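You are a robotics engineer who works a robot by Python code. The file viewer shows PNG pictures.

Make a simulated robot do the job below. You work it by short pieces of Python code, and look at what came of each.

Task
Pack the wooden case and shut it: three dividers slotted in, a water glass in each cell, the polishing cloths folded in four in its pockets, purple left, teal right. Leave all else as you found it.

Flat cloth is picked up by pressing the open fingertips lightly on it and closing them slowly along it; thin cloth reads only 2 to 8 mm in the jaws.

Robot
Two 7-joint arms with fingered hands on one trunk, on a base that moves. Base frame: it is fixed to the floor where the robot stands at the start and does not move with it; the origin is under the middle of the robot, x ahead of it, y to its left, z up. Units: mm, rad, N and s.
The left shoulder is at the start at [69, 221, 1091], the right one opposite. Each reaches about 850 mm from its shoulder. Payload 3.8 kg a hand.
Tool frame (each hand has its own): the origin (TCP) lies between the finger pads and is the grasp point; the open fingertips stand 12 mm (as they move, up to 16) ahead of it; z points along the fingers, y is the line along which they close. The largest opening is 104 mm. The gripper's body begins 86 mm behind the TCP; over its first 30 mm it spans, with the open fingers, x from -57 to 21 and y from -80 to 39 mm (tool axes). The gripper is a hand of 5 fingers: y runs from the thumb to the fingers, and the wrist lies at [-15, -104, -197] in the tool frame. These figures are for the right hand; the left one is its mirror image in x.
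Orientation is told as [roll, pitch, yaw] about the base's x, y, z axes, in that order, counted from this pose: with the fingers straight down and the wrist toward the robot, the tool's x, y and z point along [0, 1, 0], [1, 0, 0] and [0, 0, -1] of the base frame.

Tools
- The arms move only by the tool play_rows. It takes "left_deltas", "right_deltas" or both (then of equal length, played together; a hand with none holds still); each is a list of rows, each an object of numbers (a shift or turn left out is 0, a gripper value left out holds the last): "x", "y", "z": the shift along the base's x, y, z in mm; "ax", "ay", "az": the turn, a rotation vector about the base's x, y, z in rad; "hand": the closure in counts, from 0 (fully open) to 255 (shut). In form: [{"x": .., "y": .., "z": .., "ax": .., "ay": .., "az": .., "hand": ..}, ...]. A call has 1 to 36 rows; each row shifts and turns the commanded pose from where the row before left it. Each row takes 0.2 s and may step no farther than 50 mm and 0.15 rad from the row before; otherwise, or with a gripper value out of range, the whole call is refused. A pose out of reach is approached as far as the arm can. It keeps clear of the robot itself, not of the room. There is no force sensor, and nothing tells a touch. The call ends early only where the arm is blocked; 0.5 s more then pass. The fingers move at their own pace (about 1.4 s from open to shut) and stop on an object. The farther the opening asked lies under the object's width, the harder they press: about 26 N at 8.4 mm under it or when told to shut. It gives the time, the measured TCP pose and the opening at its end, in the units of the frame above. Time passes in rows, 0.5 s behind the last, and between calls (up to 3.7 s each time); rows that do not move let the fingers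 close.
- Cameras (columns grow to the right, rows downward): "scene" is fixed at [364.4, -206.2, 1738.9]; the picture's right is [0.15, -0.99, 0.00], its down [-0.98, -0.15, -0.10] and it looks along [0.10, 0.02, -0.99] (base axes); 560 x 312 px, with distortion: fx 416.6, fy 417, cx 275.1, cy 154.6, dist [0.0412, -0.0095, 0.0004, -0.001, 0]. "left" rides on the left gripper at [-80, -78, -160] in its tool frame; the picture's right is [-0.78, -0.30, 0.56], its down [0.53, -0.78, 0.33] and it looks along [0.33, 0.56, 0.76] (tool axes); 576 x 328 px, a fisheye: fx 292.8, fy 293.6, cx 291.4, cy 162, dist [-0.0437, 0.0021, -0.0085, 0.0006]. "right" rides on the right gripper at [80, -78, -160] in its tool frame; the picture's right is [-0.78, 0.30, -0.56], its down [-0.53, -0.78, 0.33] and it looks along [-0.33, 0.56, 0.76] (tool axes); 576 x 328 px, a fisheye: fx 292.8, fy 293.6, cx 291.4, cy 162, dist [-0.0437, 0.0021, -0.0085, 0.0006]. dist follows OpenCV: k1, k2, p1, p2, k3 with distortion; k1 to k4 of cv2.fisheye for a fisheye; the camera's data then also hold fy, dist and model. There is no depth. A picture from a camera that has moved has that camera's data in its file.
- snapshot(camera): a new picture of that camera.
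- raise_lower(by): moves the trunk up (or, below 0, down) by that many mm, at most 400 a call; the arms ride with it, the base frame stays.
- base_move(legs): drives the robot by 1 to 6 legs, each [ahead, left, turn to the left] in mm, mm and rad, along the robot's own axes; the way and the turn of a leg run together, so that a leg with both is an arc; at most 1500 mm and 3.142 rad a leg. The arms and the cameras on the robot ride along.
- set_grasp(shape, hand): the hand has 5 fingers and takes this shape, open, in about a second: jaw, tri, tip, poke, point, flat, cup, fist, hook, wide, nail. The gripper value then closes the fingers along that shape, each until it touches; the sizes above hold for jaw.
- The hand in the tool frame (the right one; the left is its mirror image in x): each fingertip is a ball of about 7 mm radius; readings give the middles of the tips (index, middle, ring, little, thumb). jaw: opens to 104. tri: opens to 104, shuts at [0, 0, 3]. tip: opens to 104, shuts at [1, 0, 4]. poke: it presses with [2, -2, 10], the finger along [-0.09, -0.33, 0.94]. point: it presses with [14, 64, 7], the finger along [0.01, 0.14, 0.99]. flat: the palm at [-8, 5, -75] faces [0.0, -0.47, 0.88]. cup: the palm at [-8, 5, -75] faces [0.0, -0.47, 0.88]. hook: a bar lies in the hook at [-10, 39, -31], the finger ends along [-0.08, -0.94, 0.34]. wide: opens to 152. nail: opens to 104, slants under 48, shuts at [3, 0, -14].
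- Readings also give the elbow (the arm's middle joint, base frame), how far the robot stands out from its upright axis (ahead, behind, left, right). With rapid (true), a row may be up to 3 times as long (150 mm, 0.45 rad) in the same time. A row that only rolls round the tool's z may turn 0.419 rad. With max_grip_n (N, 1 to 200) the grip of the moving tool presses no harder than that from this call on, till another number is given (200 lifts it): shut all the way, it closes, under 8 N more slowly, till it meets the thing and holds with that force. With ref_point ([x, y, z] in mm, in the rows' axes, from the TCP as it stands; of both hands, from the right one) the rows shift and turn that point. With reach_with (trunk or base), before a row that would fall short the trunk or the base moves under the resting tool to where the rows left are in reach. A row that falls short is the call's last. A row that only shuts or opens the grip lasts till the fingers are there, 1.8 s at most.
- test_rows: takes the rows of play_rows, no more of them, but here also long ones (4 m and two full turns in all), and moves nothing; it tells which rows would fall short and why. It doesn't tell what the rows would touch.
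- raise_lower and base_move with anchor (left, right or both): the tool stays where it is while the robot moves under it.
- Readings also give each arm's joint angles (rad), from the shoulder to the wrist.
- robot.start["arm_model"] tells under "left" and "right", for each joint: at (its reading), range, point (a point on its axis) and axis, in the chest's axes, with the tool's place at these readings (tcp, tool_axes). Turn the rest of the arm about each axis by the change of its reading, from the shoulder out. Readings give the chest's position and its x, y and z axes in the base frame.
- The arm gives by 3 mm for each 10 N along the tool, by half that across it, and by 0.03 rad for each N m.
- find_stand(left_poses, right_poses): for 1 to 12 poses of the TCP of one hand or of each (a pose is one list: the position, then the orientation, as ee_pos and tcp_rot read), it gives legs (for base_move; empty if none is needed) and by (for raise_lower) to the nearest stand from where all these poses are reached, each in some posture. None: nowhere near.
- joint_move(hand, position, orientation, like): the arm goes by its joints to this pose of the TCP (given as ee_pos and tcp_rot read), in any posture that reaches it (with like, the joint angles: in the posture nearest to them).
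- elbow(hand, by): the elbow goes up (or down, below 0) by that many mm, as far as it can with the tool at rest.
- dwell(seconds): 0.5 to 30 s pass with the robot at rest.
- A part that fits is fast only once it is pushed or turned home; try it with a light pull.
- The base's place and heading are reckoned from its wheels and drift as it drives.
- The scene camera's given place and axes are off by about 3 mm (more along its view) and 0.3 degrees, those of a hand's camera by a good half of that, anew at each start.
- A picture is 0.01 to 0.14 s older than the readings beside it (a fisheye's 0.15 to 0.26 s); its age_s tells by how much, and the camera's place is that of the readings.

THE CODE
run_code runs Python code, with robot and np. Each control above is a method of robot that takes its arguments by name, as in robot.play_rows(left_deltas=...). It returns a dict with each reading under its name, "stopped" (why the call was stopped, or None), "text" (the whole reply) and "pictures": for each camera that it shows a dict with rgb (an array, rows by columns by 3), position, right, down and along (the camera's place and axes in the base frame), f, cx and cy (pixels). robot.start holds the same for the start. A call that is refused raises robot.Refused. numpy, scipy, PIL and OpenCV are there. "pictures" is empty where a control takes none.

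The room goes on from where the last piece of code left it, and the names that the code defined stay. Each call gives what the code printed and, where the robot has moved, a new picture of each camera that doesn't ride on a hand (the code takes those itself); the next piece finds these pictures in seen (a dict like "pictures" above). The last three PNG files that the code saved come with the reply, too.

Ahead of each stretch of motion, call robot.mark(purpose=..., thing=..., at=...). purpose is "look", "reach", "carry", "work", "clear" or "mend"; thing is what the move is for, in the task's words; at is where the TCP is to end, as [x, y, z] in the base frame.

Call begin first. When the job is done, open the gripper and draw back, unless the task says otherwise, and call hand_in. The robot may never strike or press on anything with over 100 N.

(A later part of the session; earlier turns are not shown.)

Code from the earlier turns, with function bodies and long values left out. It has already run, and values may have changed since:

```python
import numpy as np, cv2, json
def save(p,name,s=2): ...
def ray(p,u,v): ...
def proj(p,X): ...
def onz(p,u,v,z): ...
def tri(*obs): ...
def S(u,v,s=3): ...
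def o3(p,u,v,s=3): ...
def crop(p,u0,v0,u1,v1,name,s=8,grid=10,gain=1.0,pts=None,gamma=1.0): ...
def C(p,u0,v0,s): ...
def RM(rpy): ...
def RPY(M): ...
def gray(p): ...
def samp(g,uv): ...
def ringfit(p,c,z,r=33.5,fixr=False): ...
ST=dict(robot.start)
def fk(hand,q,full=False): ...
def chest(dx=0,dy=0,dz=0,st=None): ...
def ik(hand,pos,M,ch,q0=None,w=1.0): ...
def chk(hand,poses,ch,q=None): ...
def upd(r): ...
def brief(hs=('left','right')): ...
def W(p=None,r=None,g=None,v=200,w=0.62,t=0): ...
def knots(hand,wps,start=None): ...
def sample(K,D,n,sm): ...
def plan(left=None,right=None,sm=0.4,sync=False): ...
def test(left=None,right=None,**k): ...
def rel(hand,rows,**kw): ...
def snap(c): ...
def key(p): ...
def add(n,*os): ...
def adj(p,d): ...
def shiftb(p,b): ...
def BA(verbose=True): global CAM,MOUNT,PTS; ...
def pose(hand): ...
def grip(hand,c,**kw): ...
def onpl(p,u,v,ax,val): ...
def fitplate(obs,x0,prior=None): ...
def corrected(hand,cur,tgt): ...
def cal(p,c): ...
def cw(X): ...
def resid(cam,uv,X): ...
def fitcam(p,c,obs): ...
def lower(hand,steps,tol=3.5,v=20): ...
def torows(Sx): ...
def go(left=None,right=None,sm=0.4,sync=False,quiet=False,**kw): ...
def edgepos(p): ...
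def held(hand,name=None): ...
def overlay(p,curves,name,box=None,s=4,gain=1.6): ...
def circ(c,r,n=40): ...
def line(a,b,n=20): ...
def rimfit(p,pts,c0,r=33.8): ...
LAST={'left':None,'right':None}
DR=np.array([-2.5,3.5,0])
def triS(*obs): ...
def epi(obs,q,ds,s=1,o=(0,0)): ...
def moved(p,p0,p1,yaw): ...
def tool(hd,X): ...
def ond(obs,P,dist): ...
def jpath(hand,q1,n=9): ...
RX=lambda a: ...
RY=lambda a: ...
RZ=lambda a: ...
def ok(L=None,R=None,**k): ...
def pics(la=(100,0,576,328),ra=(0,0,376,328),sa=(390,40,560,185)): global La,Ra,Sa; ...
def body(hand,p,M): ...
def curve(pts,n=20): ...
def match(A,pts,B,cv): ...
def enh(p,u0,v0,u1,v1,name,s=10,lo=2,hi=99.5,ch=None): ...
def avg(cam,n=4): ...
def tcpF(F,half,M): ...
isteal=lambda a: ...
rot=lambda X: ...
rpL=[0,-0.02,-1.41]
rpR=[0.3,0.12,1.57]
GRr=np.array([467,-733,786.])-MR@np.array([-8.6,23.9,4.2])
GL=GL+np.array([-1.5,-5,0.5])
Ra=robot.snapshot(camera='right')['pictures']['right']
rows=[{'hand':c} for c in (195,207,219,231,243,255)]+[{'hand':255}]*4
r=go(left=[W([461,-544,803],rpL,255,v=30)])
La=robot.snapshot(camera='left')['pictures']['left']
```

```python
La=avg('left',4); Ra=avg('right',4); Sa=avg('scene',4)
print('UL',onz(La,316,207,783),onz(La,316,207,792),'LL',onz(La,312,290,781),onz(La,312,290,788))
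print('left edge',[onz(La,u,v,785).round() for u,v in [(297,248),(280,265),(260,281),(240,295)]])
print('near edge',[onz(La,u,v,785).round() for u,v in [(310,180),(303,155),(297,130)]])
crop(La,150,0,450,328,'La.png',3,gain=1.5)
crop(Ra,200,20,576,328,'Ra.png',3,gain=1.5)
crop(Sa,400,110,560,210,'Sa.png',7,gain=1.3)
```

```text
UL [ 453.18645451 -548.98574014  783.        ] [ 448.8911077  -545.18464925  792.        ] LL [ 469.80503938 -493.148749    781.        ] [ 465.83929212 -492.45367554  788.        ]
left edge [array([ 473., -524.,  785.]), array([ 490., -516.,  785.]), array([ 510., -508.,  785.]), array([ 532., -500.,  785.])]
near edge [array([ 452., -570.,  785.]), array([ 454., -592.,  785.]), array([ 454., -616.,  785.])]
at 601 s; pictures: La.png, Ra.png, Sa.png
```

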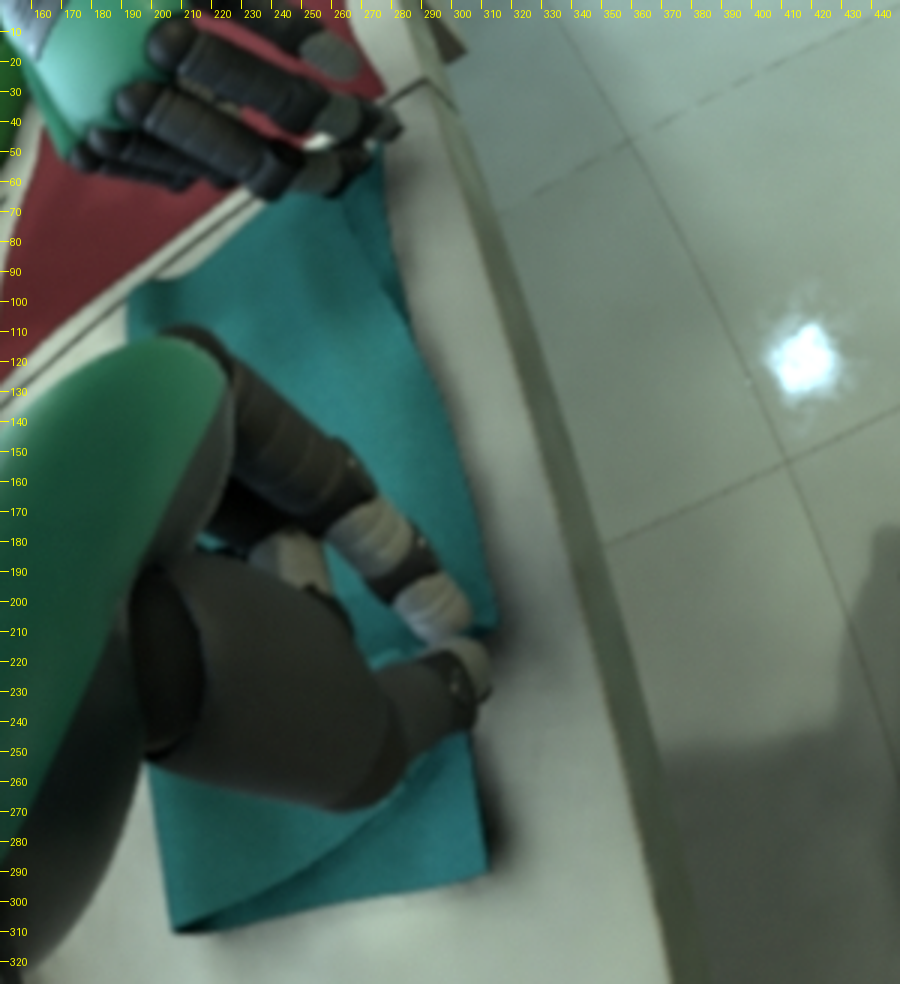

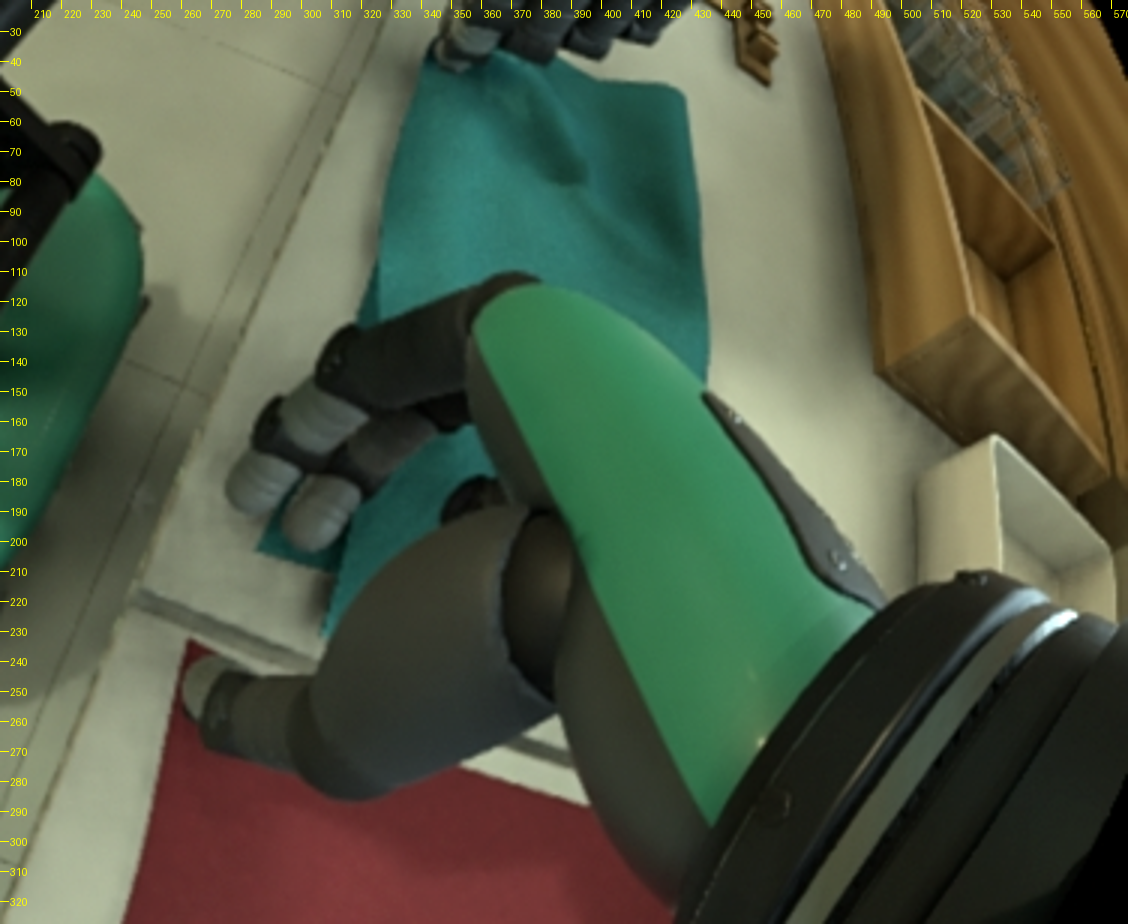

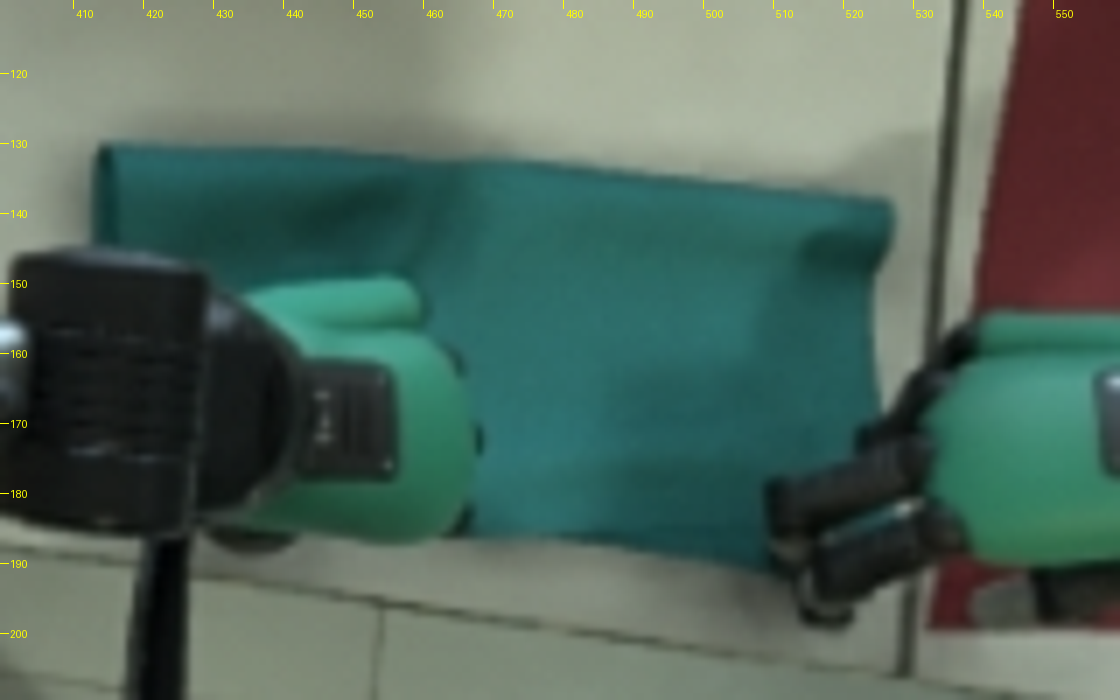

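```python
r=go(left=[W([468,-535,822],rpL,255,v=40)])
print(r['left_width'],r['left_fingertips'])
La=robot.snapshot(camera='left')['pictures']['left']
Ra=robot.snapshot(camera='right')['pictures']['right']
crop(La,150,0,450,328,'La.png',3,gain=1.5)
crop(Ra,280,0,460,130,'Ra.png',6,gain=1.5)
```

```text
left [468.7, -534.8, 819.9] [-0.008, -0.019, -1.415] w 8.4 q [1.57, 0.76, -1.62, 2.24, 1.28, -0.85, 0.1] el [412.3, -101.2, 1038.6]
t 602.7 stopped None chest [147.5, -503.3, 1098.5]
8.4 [[-1.7, 7.6, 2.7], [9.1, -2.2, -57.6], [24.9, -5.4, -64.8], [37.5, -5.7, -70.4], [0.3, -7.5, 0.8]]
at 603 s; pictures: scene, La.png, Ra.png
```

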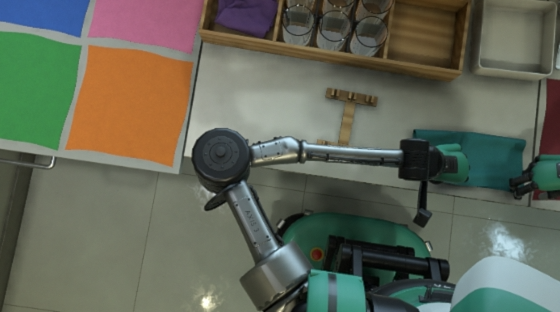

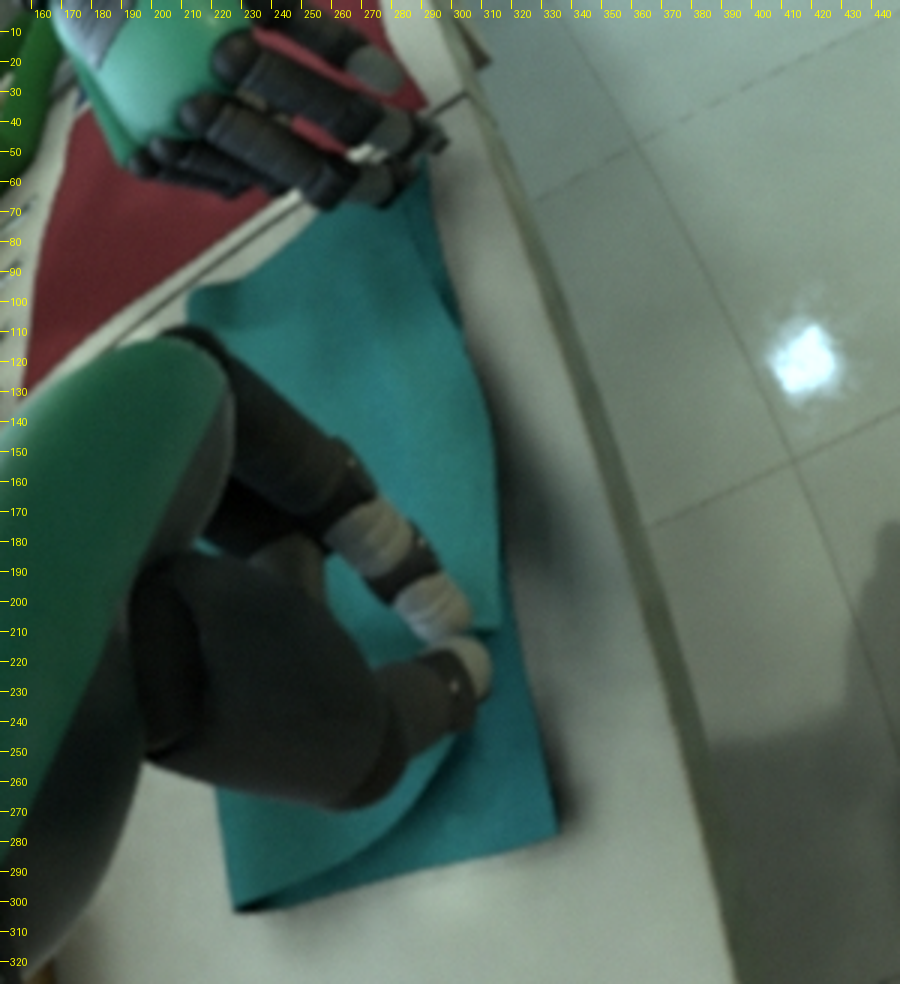

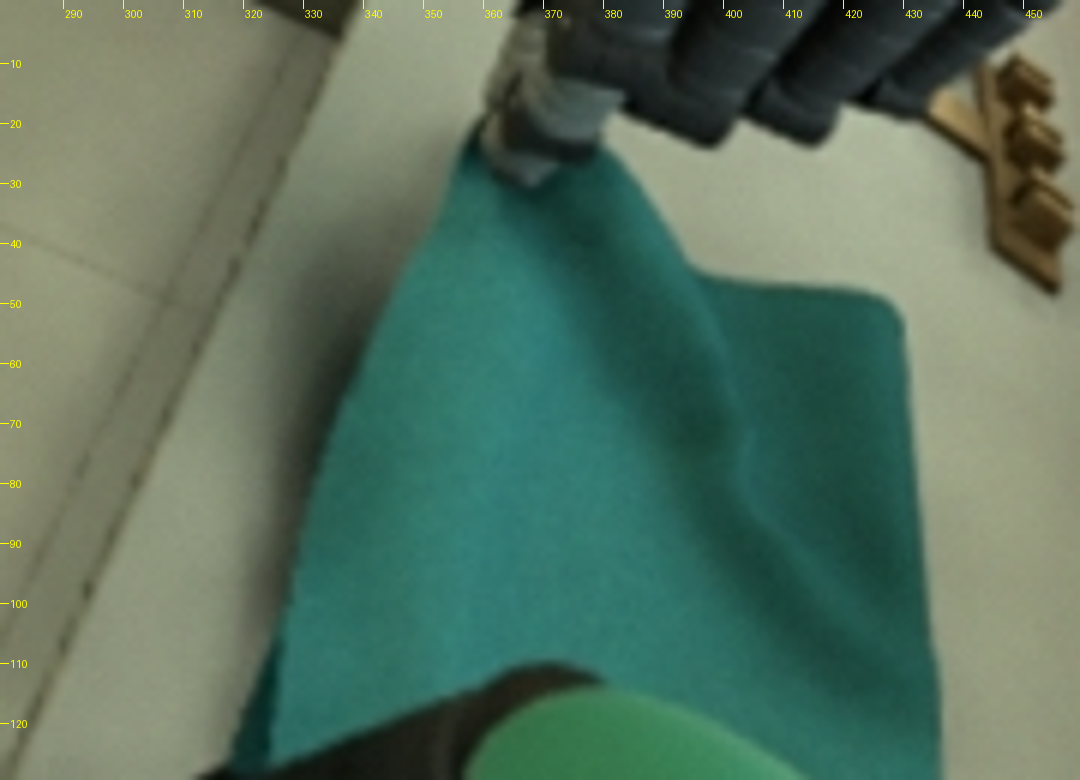

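```python
r=go(left=[W([482,-522,822],rpL,255,v=40),W([488,-513,812],[0,-0.02,-1.55],255,v=30)])
La=robot.snapshot(camera='left')['pictures']['left']
Ra=robot.snapshot(camera='right')['pictures']['right']
Sa=robot.snapshot(camera='scene')['pictures']['scene']
crop(La,150,0,450,328,'La.png',3,gain=1.5)
crop(Ra,240,0,500,260,'Ra.png',4,gain=1.5)
crop(Sa,390,110,560,210,'Sa.png',6,gain=1.3)
```

```text
left [488.3, -512.3, 811.7] [0.003, -0.023, -1.546] w 8.4 q [1.56, 0.81, -1.61, 2.16, 1.49, -0.84, -0.26] el [402.7, -92.5, 1040.7]
t 604.3 stopped None chest [147.5, -503.3, 1098.5]
at 605 s; pictures: scene, La.png, Ra.png, Sa.png
```

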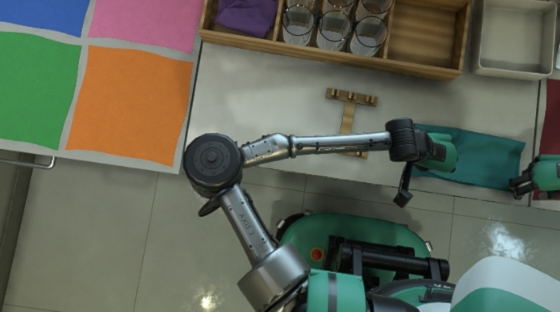

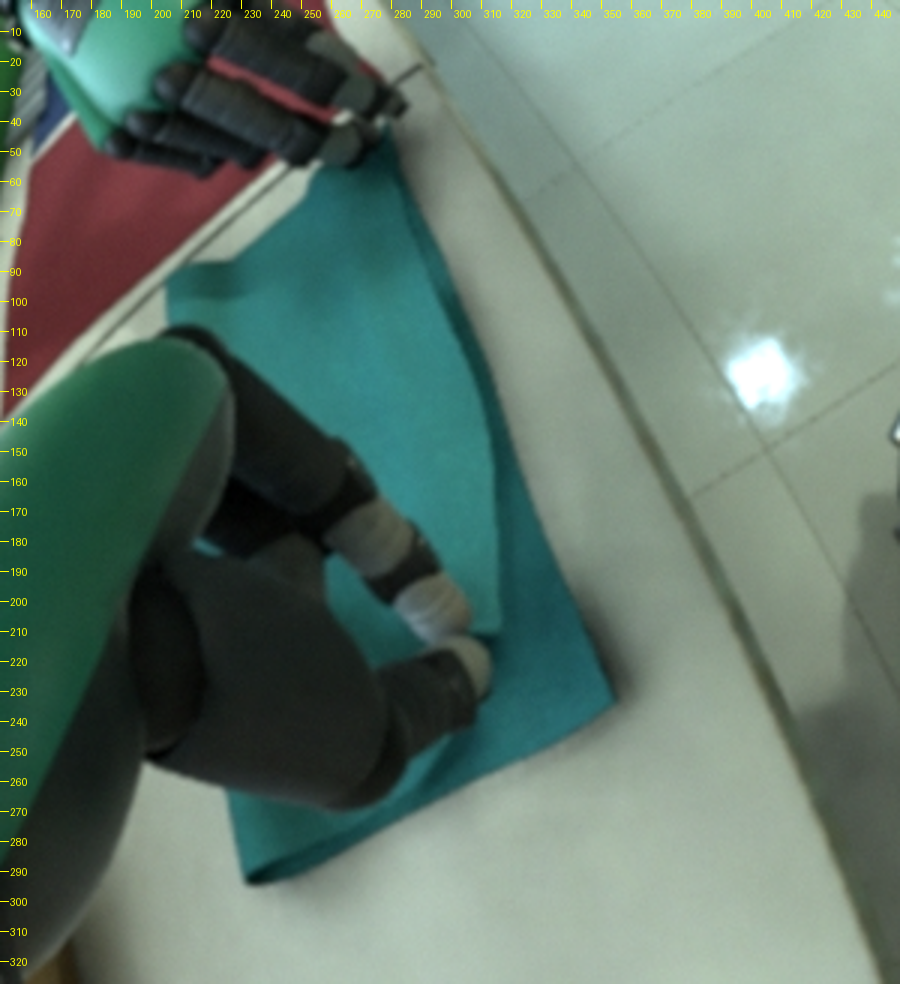

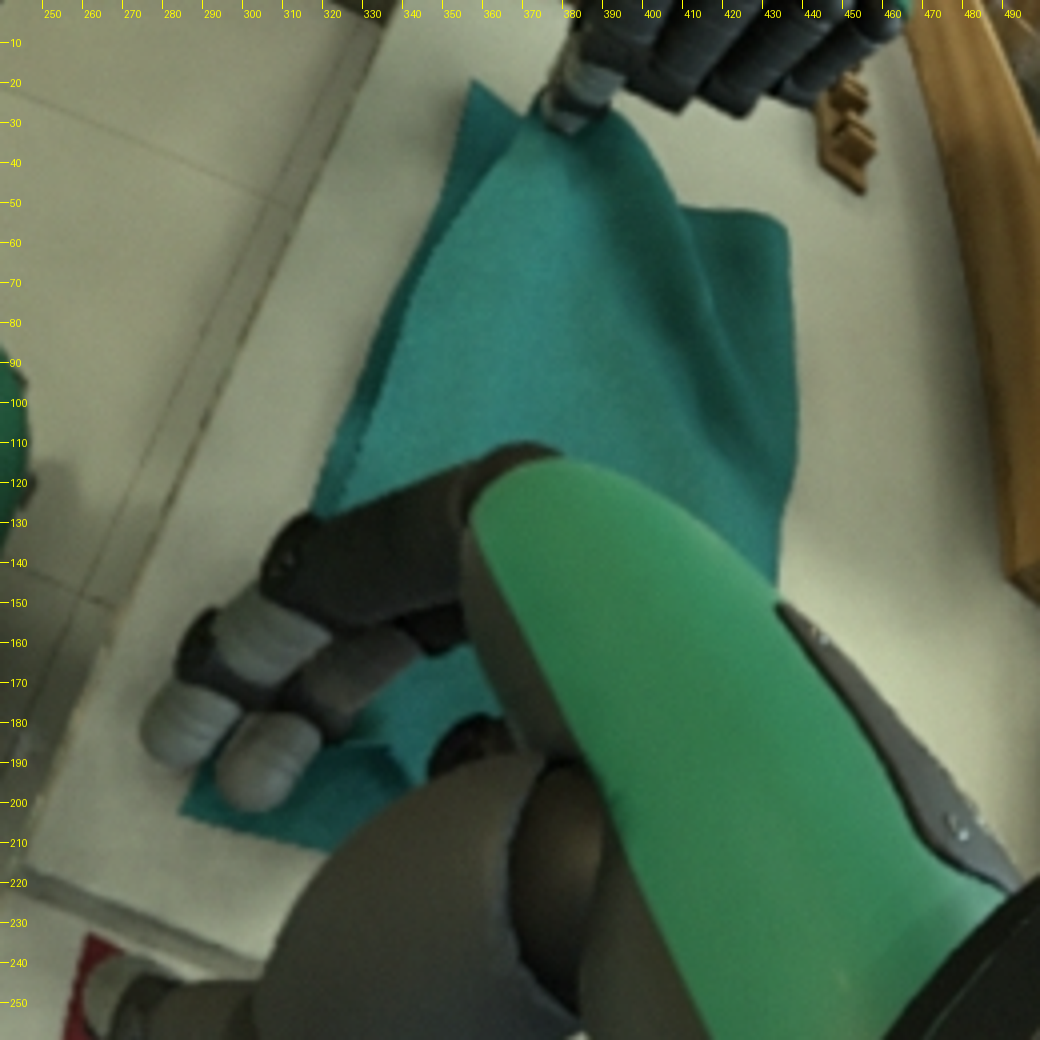

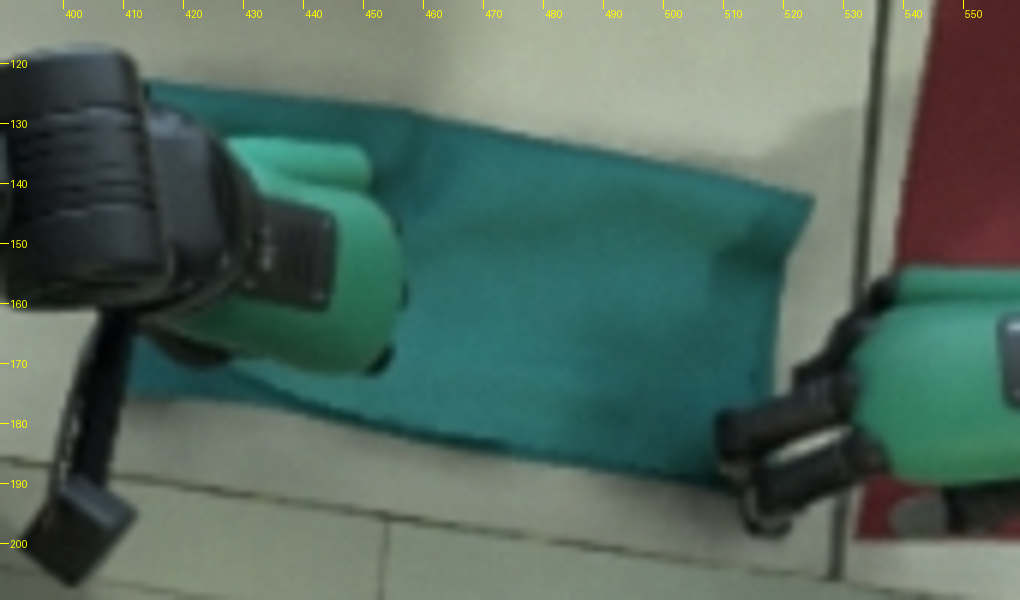

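```python
rpE=[0,-0.06,1.57]
L=[W([488,-513,811],[0,-0.02,-1.55],165,t=0.8),W([488,-510,850],[0,0,-1.5],165,v=100),W([520,-400,930],[-0.1,0.1,-0.9],165,v=200),W([540,-250,960],[-0.2,0.1,-0.5],165,v=200)]
R=[W(GRr+[-6,-6,6],rpR,170,t=0.8),W([452,-768,830],rpR,160,v=100),W([490,-750,850],[0.15,0.03,1.57],140,v=100),W([515,-730,840],rpE,130,v=100)]
o=ok(L,R,sync=True); print(o)
if o is True:
    robot.mark(purpose='clear',thing='teal cloth',at=[540,-250,960])
    r=go(left=L,right=R,sync=True)
    Ra=robot.snapshot(camera='right')['pictures']['right']
    La=robot.snapshot(camera='left')['pictures']['left']
    Sa=robot.snapshot(camera='scene')['pictures']['scene']
    crop(La,150,0,576,328,'La.png',2,gain=1.5)
    crop(Ra,150,0,480,328,'Ra.png',3,gain=1.5)
    crop(Sa,390,110,560,210,'Sa.png',6,gain=1.3)
```

```text
True
left [542.8, -248.4, 958.8] [-0.203, 0.1, -0.499] w 36.8 q [1.76, 1.56, -1.33, 2.19, 1.79, -1.18, 0.21] el [216.8, 9.0, 1096.5]
right [514.9, -730.6, 838.1] [0.005, -0.056, 1.573] w 48.9 q [-0.64, 1.76, 0.62, 2.07, 2.26, -0.96, -1.25] el [256.8, -1007.8, 1119.4]
t 608.4 stopped None chest [149.3, -504.1, 1097.8]
at 608 s; pictures: scene, La.png, Ra.png, Sa.png
```

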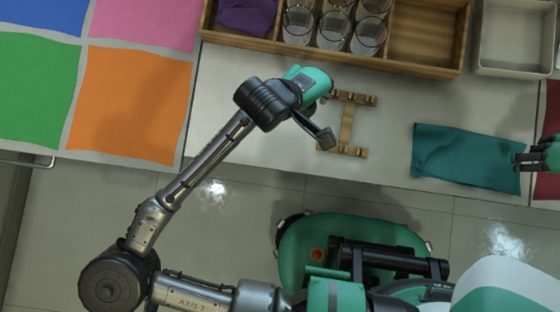

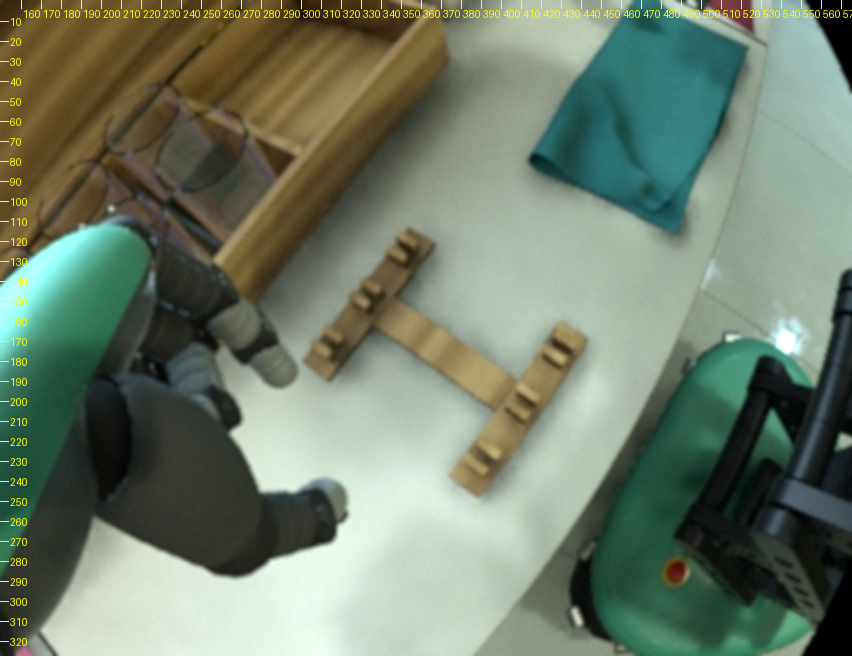

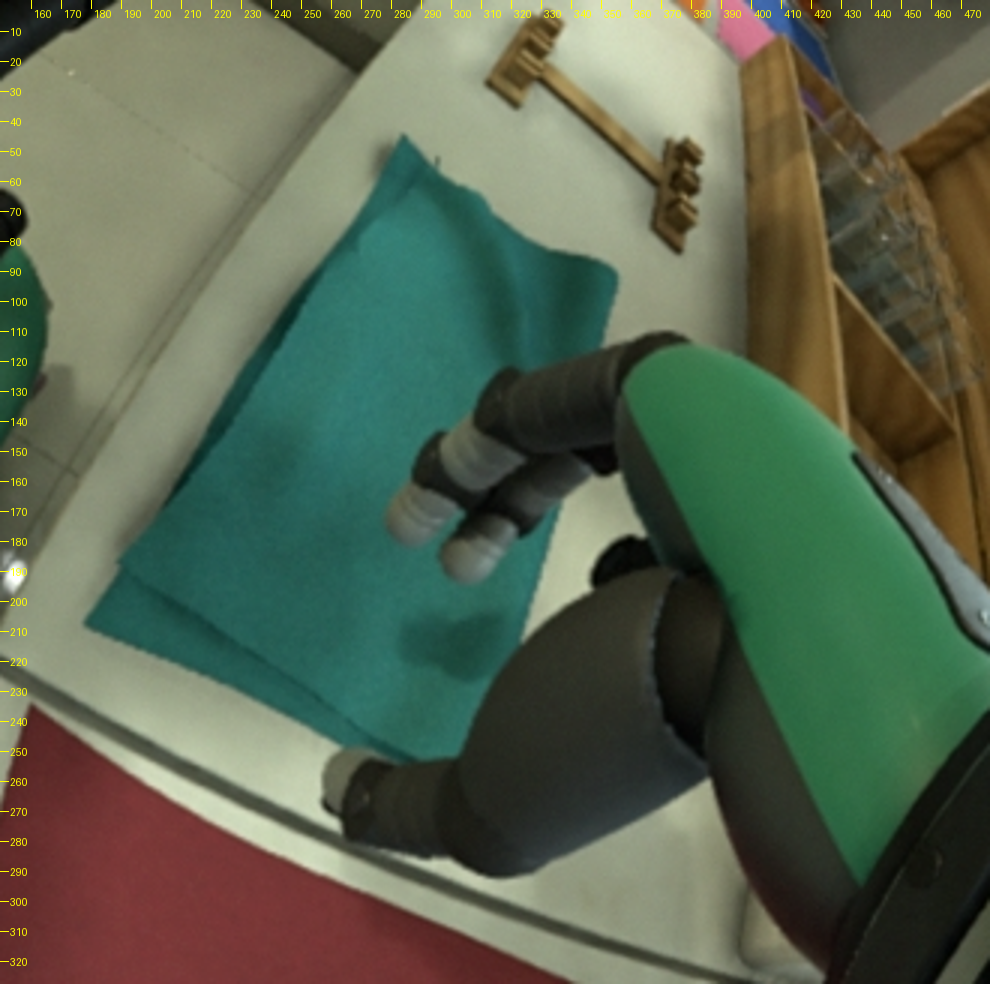

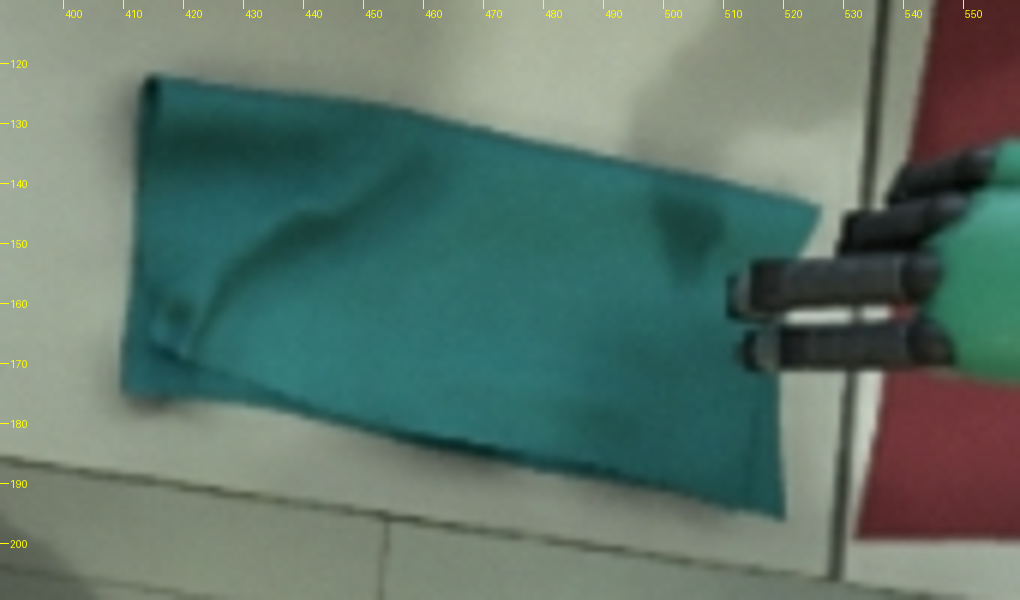

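```python
Sa=avg('scene',4); Ra=avg('right',3); La=avg('left',3)
print('LL',triS((Sa,409.5,175),(Ra,284,44)), 'UL',triS((Sa,415,167),(Ra,295,52)))
print('LR',triS((Sa,520.5,196),(Ra,178,207)), onz(Ra,178,207,780),'UR',onz(Ra,189,188,784))
print('FL',triS((Sa,415,122),(Ra,353,88)),'FR',onz(Sa,526,144,792)+DR)
print('end lower',[onz(Ra,u,v,780).round() for u,v in [(210,221),(240,235),(262,246)]],'upper',[onz(Ra,u,v,784).round() for u,v in [(215,205),(245,225),(270,242),(290,253)]])
print('fold edge',[(onz(Sa,u,v,790)+DR).round() for u,v in [(440,125),(470,130),(500,138)]])
crop(Sa,370,0,480,90,'Sa.png',10,gain=1.5)
crop(La,230,0,400,110,'La.png',6,gain=1.5)
```

```text
LL (array([ 463.4, -490.8,  785.5]), [1.8, 1.8]) UL (array([ 481.6, -499. ,  791.4]), [0.6, 0.6])
LR (array([ 454.7, -742.8,  778.7]), [1.7, 1.7]) [ 456.3546006  -743.15035444  780.        ] UR [ 456.75139585 -726.06372503  784.        ]
FL (array([ 580. , -484.5,  797.1]), [2.3, 2.3]) FR [ 569.85749237 -736.73240121  792.        ]
end lower [array([ 484., -739.,  780.]), array([ 512., -737.,  780.]), array([ 534., -737.,  780.])] upper [array([ 482., -727.,  784.]), array([ 512., -729.,  784.]), array([ 538., -731.,  784.]), array([ 560., -732.,  784.])]
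fold edge [array([ 585., -544.,  790.]), array([ 584., -612.,  790.]), array([ 575., -680.,  790.])]
at 608 s; pictures: Sa.png, La.png
```

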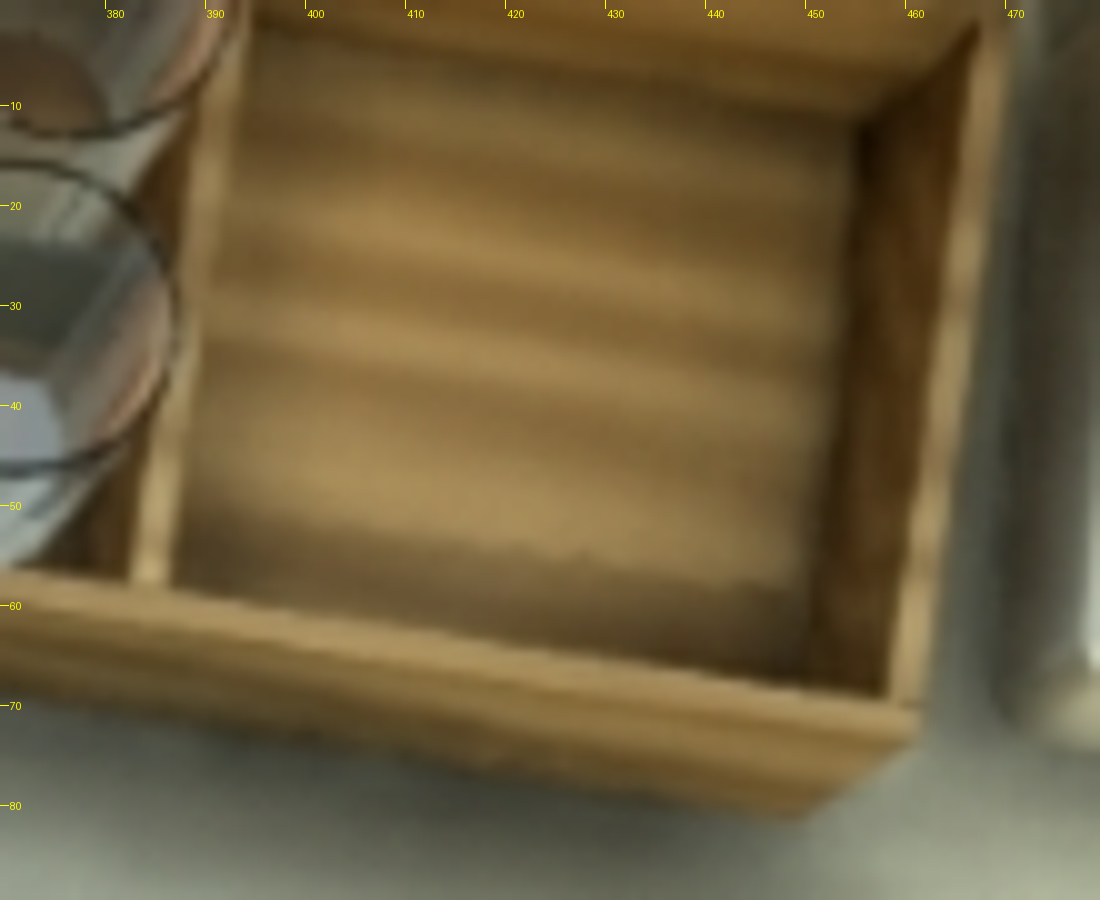

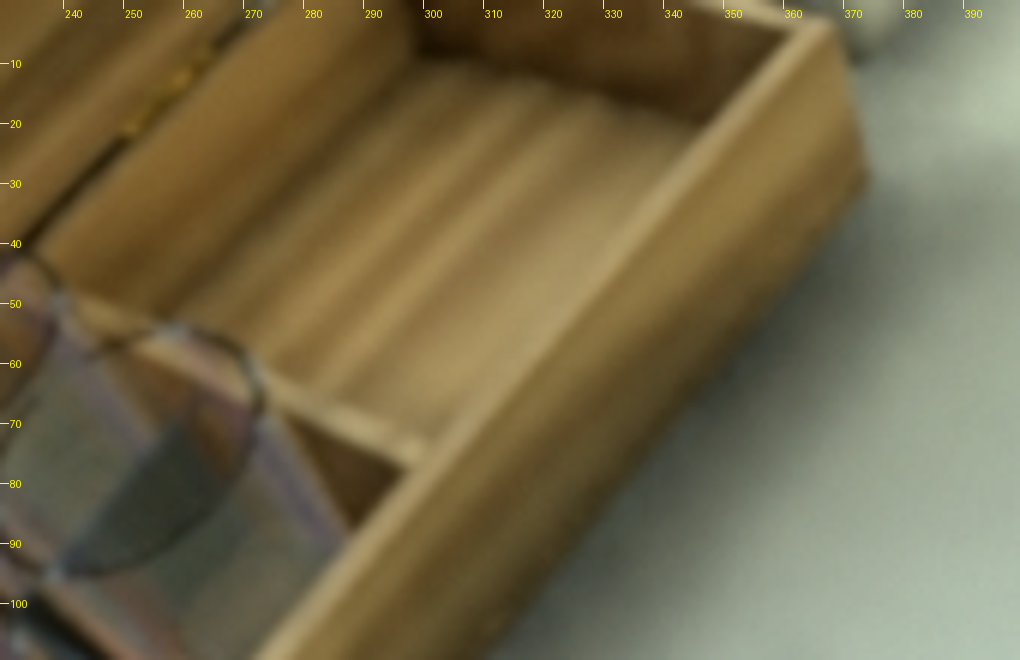

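```python
for n,uv,z in [('FLin',(386.5,58.5),838.5),('FRin',(458.5,69.3),838.5),('BRin',(467.3,2.5),838.5),('BRfloor',(455.5,12),785),('BLfloor',(395,2.5),785),('Lwall',(393.5,0),838.5)]:
    print(n,(onz(Sa,*uv,z)+DR).round(1))
print(onz(La,301,76,838.5),onz(La,361.5,5,838.5),onz(La,298.5,9,785))
rpE=[0,-0.06,1.54]
G=np.array([519,-717,790.5])
R=[W(G+[0,0,14],rpE,130,v=90),W(G,rpE,130,v=30)]
o=ok(None,R); print(o)
if o is True:
    robot.mark(purpose='reach',thing='teal cloth',at=G.tolist())
    r=go(right=R)
    print(r['right_fingertips'])
    Ra=robot.snapshot(camera='right')['pictures']['right']
    crop(Ra,200,120,380,310,'Ra.png',5,gain=1.6)
```

```text
FLin [ 704.7 -394.1  838.5]
FRin [ 702.9 -552.3  838.5]
BRin [ 856.6 -554.   838.5]
BRfloor [ 859.1 -550.3  785. ]
BLfloor [ 862.6 -407.6  785. ]
Lwall [ 840.  -392.2  838.5]
[ 708.21221908 -386.86954405  838.5       ] [ 708.92137555 -548.99728394  838.5       ] [ 868.24728058 -546.51712515  785.        ]
True
right [519.6, -716.7, 793.8] [0.001, -0.049, 1.544] w 49.4 q [-0.77, 1.86, 0.59, 2.04, 2.28, -0.78, -1.3] el [286.1, -994.0, 1125.9]
t 610.2 stopped None chest [147.2, -503.9, 1098.9]
[[8.6, 31.9, 3.8], [-9.2, 32.4, 4.2], [-24.5, -7.1, -55.0], [-36.2, -7.9, -62.2], [-0.7, -32.6, 3.3]]
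at 610 s; pictures: scene, Ra.png
```

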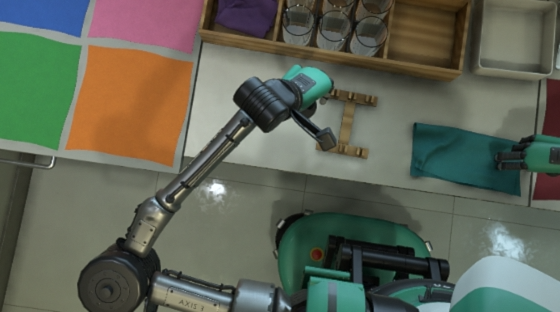

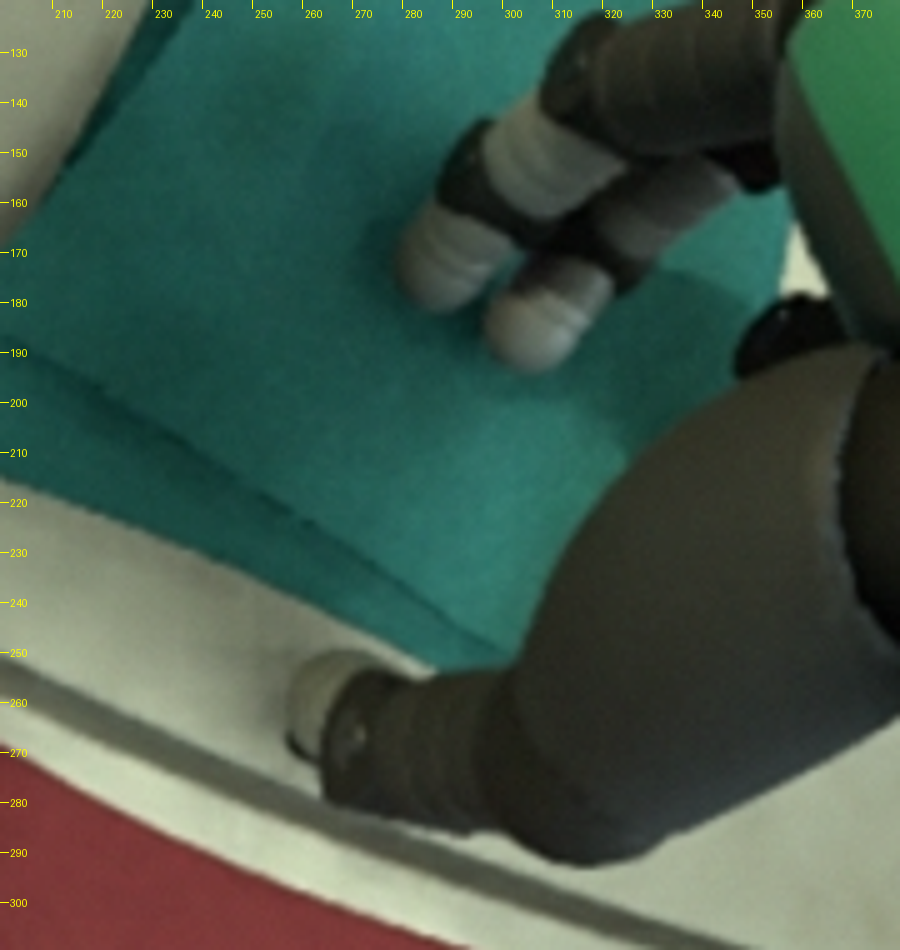

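```python
rows=[{'hand':int(min(255,130+14*i))} for i in range(1,10)]+[{'hand':255}]*4
r=robot.play_rows(right_deltas=rows,max_grip_n=15)
print(r['right_ee_pos'],r['right_width'],r['right_fingertips'])
Ra=robot.snapshot(camera='right')['pictures']['right']
La=robot.snapshot(camera='left')['pictures']['left']
crop(Ra,150,80,400,310,'Ra.png',4,gain=1.6)
Sa=robot.snapshot(camera='scene')['pictures']['scene']
crop(Sa,390,110,560,210,'Sa.png',6,gain=1.3)
```

```text
[517.3, -716.6, 791.6] 9.9 [[9.0, 10.9, 2.8], [-8.9, 9.3, 2.0], [-25.7, -4.9, -65.5], [-37.5, -6.4, -70.0], [2.1, -2.2, 0.7]]
at 614 s; pictures: scene, Ra.png, Sa.png
```

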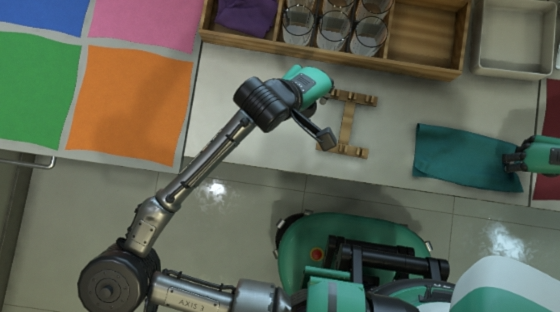

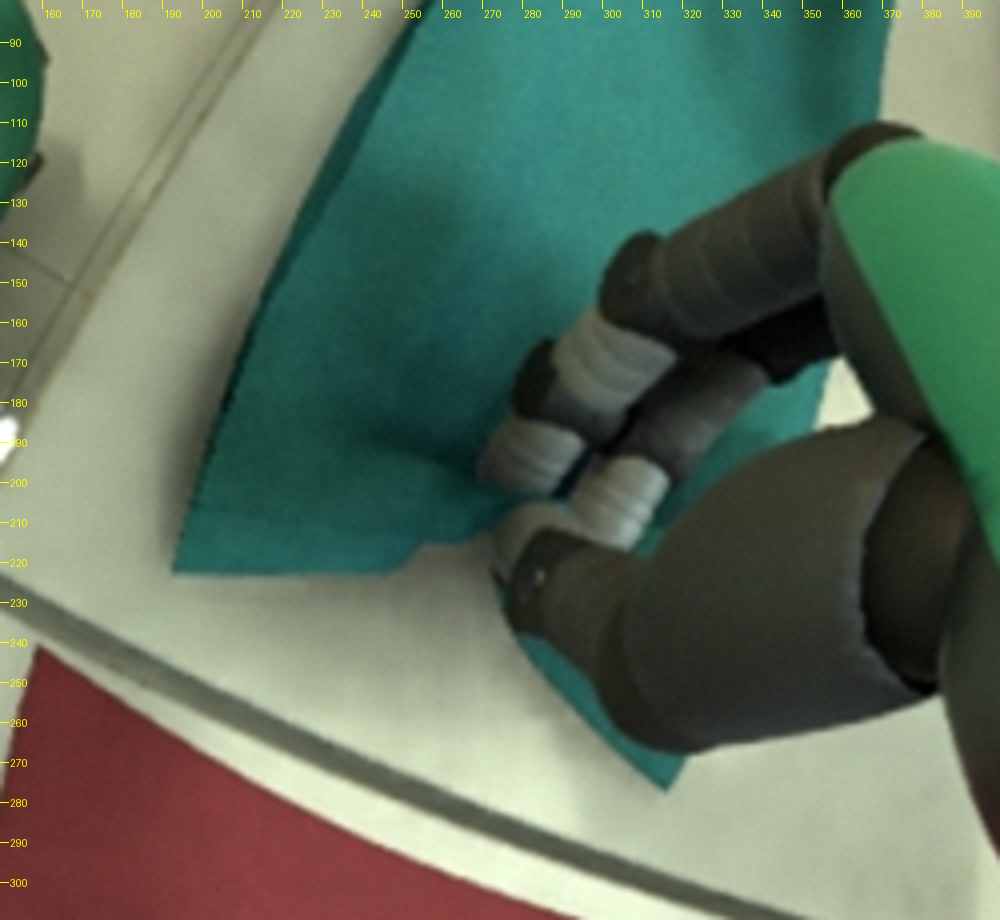

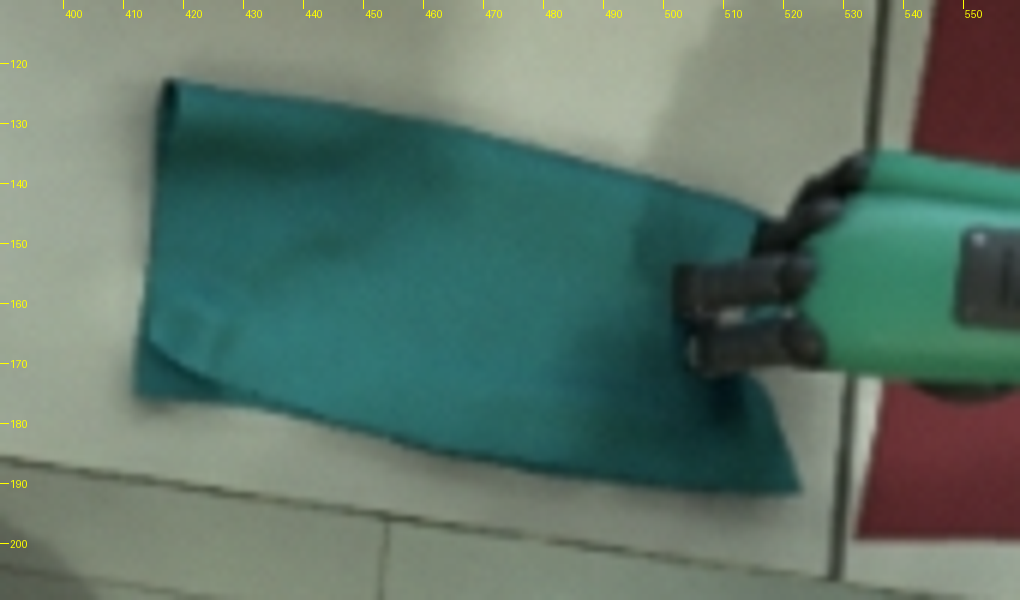

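```python
LAST['right']=None
R=[W([520,-712,830],[0,-0.06,1.54],255,v=70),W([525,-665,920],[0,-0.1,1.54],255,v=120),W([535,-590,1010],[0,-0.15,1.45],255,v=130),W([580,-530,1075],[0.1,-0.2,0.8],255,v=130,w=0.55),W([650,-485,1085],[0.1,-0.3,0.0],255,v=130,w=0.55)]
R2=[W([820,-473,1075],[0,-0.3,0]),W([832,-473,996],[0,-0.3,0]),W([725,-473,885],[0,-0.1,0]),W([788,-473,820],[0,0.15,0])]
print(ok(None,R)); 
try: print(ok(None,R+R2))
except Exception as e: print(e)
```

```text
['right hand would fall short: row 26, 27 (row 26: joint 2 at its end (1 is at the shoulder); short by 6.0 mm and 0.052 rad; another posture of the arm reaches the last pose; with reach_with the robot looks for a place from which the rows are in reach)', 'right fingertips at the last pose, as now bent (base frame): [[661.0, -476.0, 1083.0], [659.0, -494.0, 1081.0], [625.0, -517.0, 1140.0], [623.0, -529.0, 1142.0], [648.0, -483.0, 1081.0]]']
False
['right hand would fall short: row 13, 14, 15, 16, 17, 18, 19, 20 (row 13: joint 2 at its end (1 is at the shoulder); short by 22.0 mm and 0.087 rad; another posture of the arm reaches the last pose; with reach_with the robot looks for a place from which the rows are in reach)', 'right fingertips at the last pose, as now bent (base frame): [[798.0, -464.0, 812.0], [796.0, -482.0, 813.0], [791.0, -498.0, 882.0], [791.0, -510.0, 886.0], [785.0, -471.0, 817.0]]']
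False
at 614 s; pictures: scene
```

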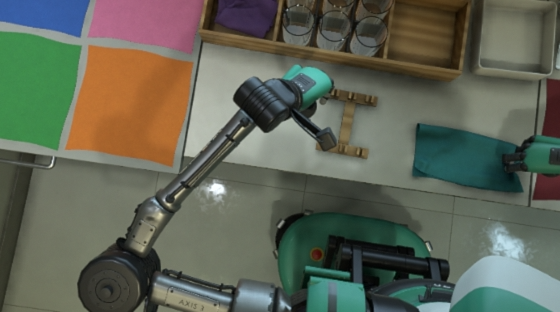

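```python
import io, contextlib
def okq(L,R,**k):
    b=io.StringIO()
    with contextlib.redirect_stdout(b):
        try: o=ok(L,R,**k)
        except Exception as e: return str(e)[:80]
    return True if o is True else b.getvalue()[:170]
def path(pitch,roll,yaws):
    return [W([520,-712,830],[0,-0.06,1.54],255,v=70),W([528,-665,920],[roll*0.3,pitch*0.5,yaws[0]],255,v=130),W([545,-590,1010],[roll*0.7,pitch,yaws[1]],255,v=130),W([590,-530,1072],[roll,pitch,yaws[2]],255,v=130),W([660,-485,1078],[roll,-0.35,0.0],255,v=130)]
for pitch in (-0.2,-0.5):
  for roll in (0,0.35):
    for yaws in ((1.54,1.4,0.8),(1.3,0.8,0.3)):
        print(pitch,roll,yaws,okq(None,path(pitch,roll,yaws)))
```

```text
-0.2 0 (1.54, 1.4, 0.8) ['right hand would fall short: row 23, 24, 25 (row 23: joint 2 at its end (1 is at the shoulder); short by 6.0 mm and 0.052 rad; another posture of the arm reaches the la
-0.2 0 (1.3, 0.8, 0.3) ['right hand would fall short: row 19, 20, 21 (row 19: joint 2 at its end (1 is at the shoulder); short by 9.0 mm and 0.035 rad; another posture of the arm reaches the la
-0.2 0.35 (1.54, 1.4, 0.8) True
-0.2 0.35 (1.3, 0.8, 0.3) True
-0.5 0 (1.54, 1.4, 0.8) ['right hand would fall short: row 23, 24, 25 (row 23: joint 2 at its end (1 is at the shoulder); short by 3.0 mm and 0.035 rad; another posture of the arm reaches the la
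-0.5 0 (1.3, 0.8, 0.3) ['right hand would fall short: row 12, 13, 14 (row 12: joint 4 at its end (1 is at the shoulder); short by 3.0 mm and 0.017 rad; another posture of the arm reaches the la
-0.5 0.35 (1.54, 1.4, 0.8) ['right hand would fall short: row 21, 22, 23, 24, 25 (row 21: joint 2, 5 at its end (1 is at the shoulder); short by 13.0 mm and 0.122 rad; another posture of the arm re
-0.5 0.35 (1.3, 0.8, 0.3) True
at 614 s; pictures: scene
```

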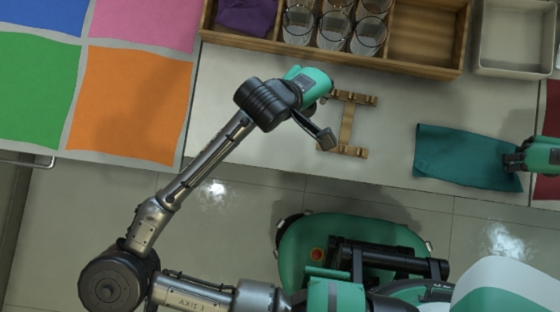

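```python
from scipy.spatial.transform import Rotation as Rot
def longrows(hand,wps):
    p=np.array(ST['r'][hand+'_ee_pos']) if False else None
    r0=robot.snapshot(camera='scene')
    p=np.array(r0[hand+'_ee_pos']); M=RM(r0[hand+'_tcp_rot'])
    rows=[]
    for q,rp_ in wps:
        q=np.array(q,float); N=RM(rp_)
        rv=Rot.from_matrix(N@M.T).as_rotvec(); d=q-p
        rows.append(dict(x=float(d[0]),y=float(d[1]),z=float(d[2]),ax=float(rv[0]),ay=float(rv[1]),az=float(rv[2])))
        p,M=q,N
    return rows
def tl(hand,wps):
    t=robot.test_rows(**{hand+'_deltas':longrows(hand,wps)})['text']
    return [l[:260] for l in t.split('\n') if 'short' in l or 'reach' in l]
def full(r1,r2):
    return [([520,-712,830],[0,-0.06,1.54]),([528,-665,920],[r1*0.3,-0.1,1.3]),([545,-590,1010],[r1*0.7,-0.2,0.8]),([590,-530,1072],[r1,-0.2,0.3]),([660,-485,1078],[r1,-0.35,0]),
            ([820,-473,1070],[r2,-0.35,0]),([832,-473,996],[r2,-0.3,0]),([770,-473,960],[r2,-0.25,0]),([725,-473,885],[r2,-0.1,0]),([788,-473,820],[r2,0.15,0]),([785,-473,900],[r2,0.1,0])]
for r1,r2 in [(0.35,0),(0.35,0.15),(0.25,0.1),(0.2,0.2)]:
    print(r1,r2,tl('right',full(r1,r2)))
```

```text
Traceback (most recent call last):
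  File "code273", line 20, in <module>
    print(r1,r2,tl('right',full(r1,r2)))
                ~~^^^^^^^^^^^^^^^^^^^^^
  File "code273", line 14, in tl
    t=robot.test_rows(**{hand+'_deltas':longrows(hand,wps)})['text']
                                        ~~~~~~~~^^^^^^^^^^
  File "code273", line 5, in longrows
    p=np.array(r0[hand+'_ee_pos']); M=RM(r0[hand+'_tcp_rot'])
               ~~^^^^^^^^^^^^^^^^
KeyError: 'right_ee_pos'
at 614 s; pictures: none, as the robot has not moved
```

```python
print(pose('right'))
def longrows(hand,wps):
    p,M=pose(hand)
    p=np.array(p,float); M=np.array(M)
    if M.shape!=(3,3): M=RM(M)
    rows=[]
    for q,rp_ in wps:
        q=np.array(q,float); N=RM(rp_)
        rv=Rot.from_matrix(N@M.T).as_rotvec(); d=q-p
        rows.append(dict(x=float(d[0]),y=float(d[1]),z=float(d[2]),ax=float(rv[0]),ay=float(rv[1]),az=float(rv[2])))
        p,M=q,N
    return rows
for r1,r2 in [(0.35,0),(0.35,0.15),(0.25,0.1),(0.2,0.2)]:
    print(r1,r2,tl('right',full(r1,r2)))
```

```text
(array([ 519.6, -716.7,  793.8]), array([[-0.99964181,  0.02676096,  0.0003127 ],
       [ 0.02674414,  0.99844117,  0.04898958],
       [ 0.0009988 ,  0.04898039, -0.99879924]]))
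0.35 0 ['right hand would fall short: row 6, 7, 8, 9, 10, 11 (row 6: joint 2 at its end (1 is at the shoulder); short by 120.0 mm and 0.262 rad; another posture of the arm reaches the last pose; with reach_with the robot looks for a place from which the rows are in rea']
0.35 0.15 ['right hand would fall short: row 6, 7, 8, 9, 10, 11 (row 6: joint 2 at its end (1 is at the shoulder); short by 109.0 mm and 0.14 rad; another posture of the arm reaches the last pose; with reach_with the robot looks for a place from which the rows are in reac']
0.25 0.1 ['right hand would fall short: row 6, 7, 8, 9, 10, 11 (row 6: joint 2 at its end (1 is at the shoulder); short by 139.0 mm and 0.122 rad; another posture of the arm reaches the last pose; with reach_with the robot looks for a place from which the rows are in rea']
0.2 0.2 ['right hand would fall short: row 6, 7, 8, 9, 10, 11 (row 6: joint 2 at its end (1 is at the shoulder); short by 157.0 mm and 0.0 rad; another posture of the arm reaches the last pose; with reach_with the robot looks for a place from which the rows are in reach']
at 614 s; pictures: scene
```

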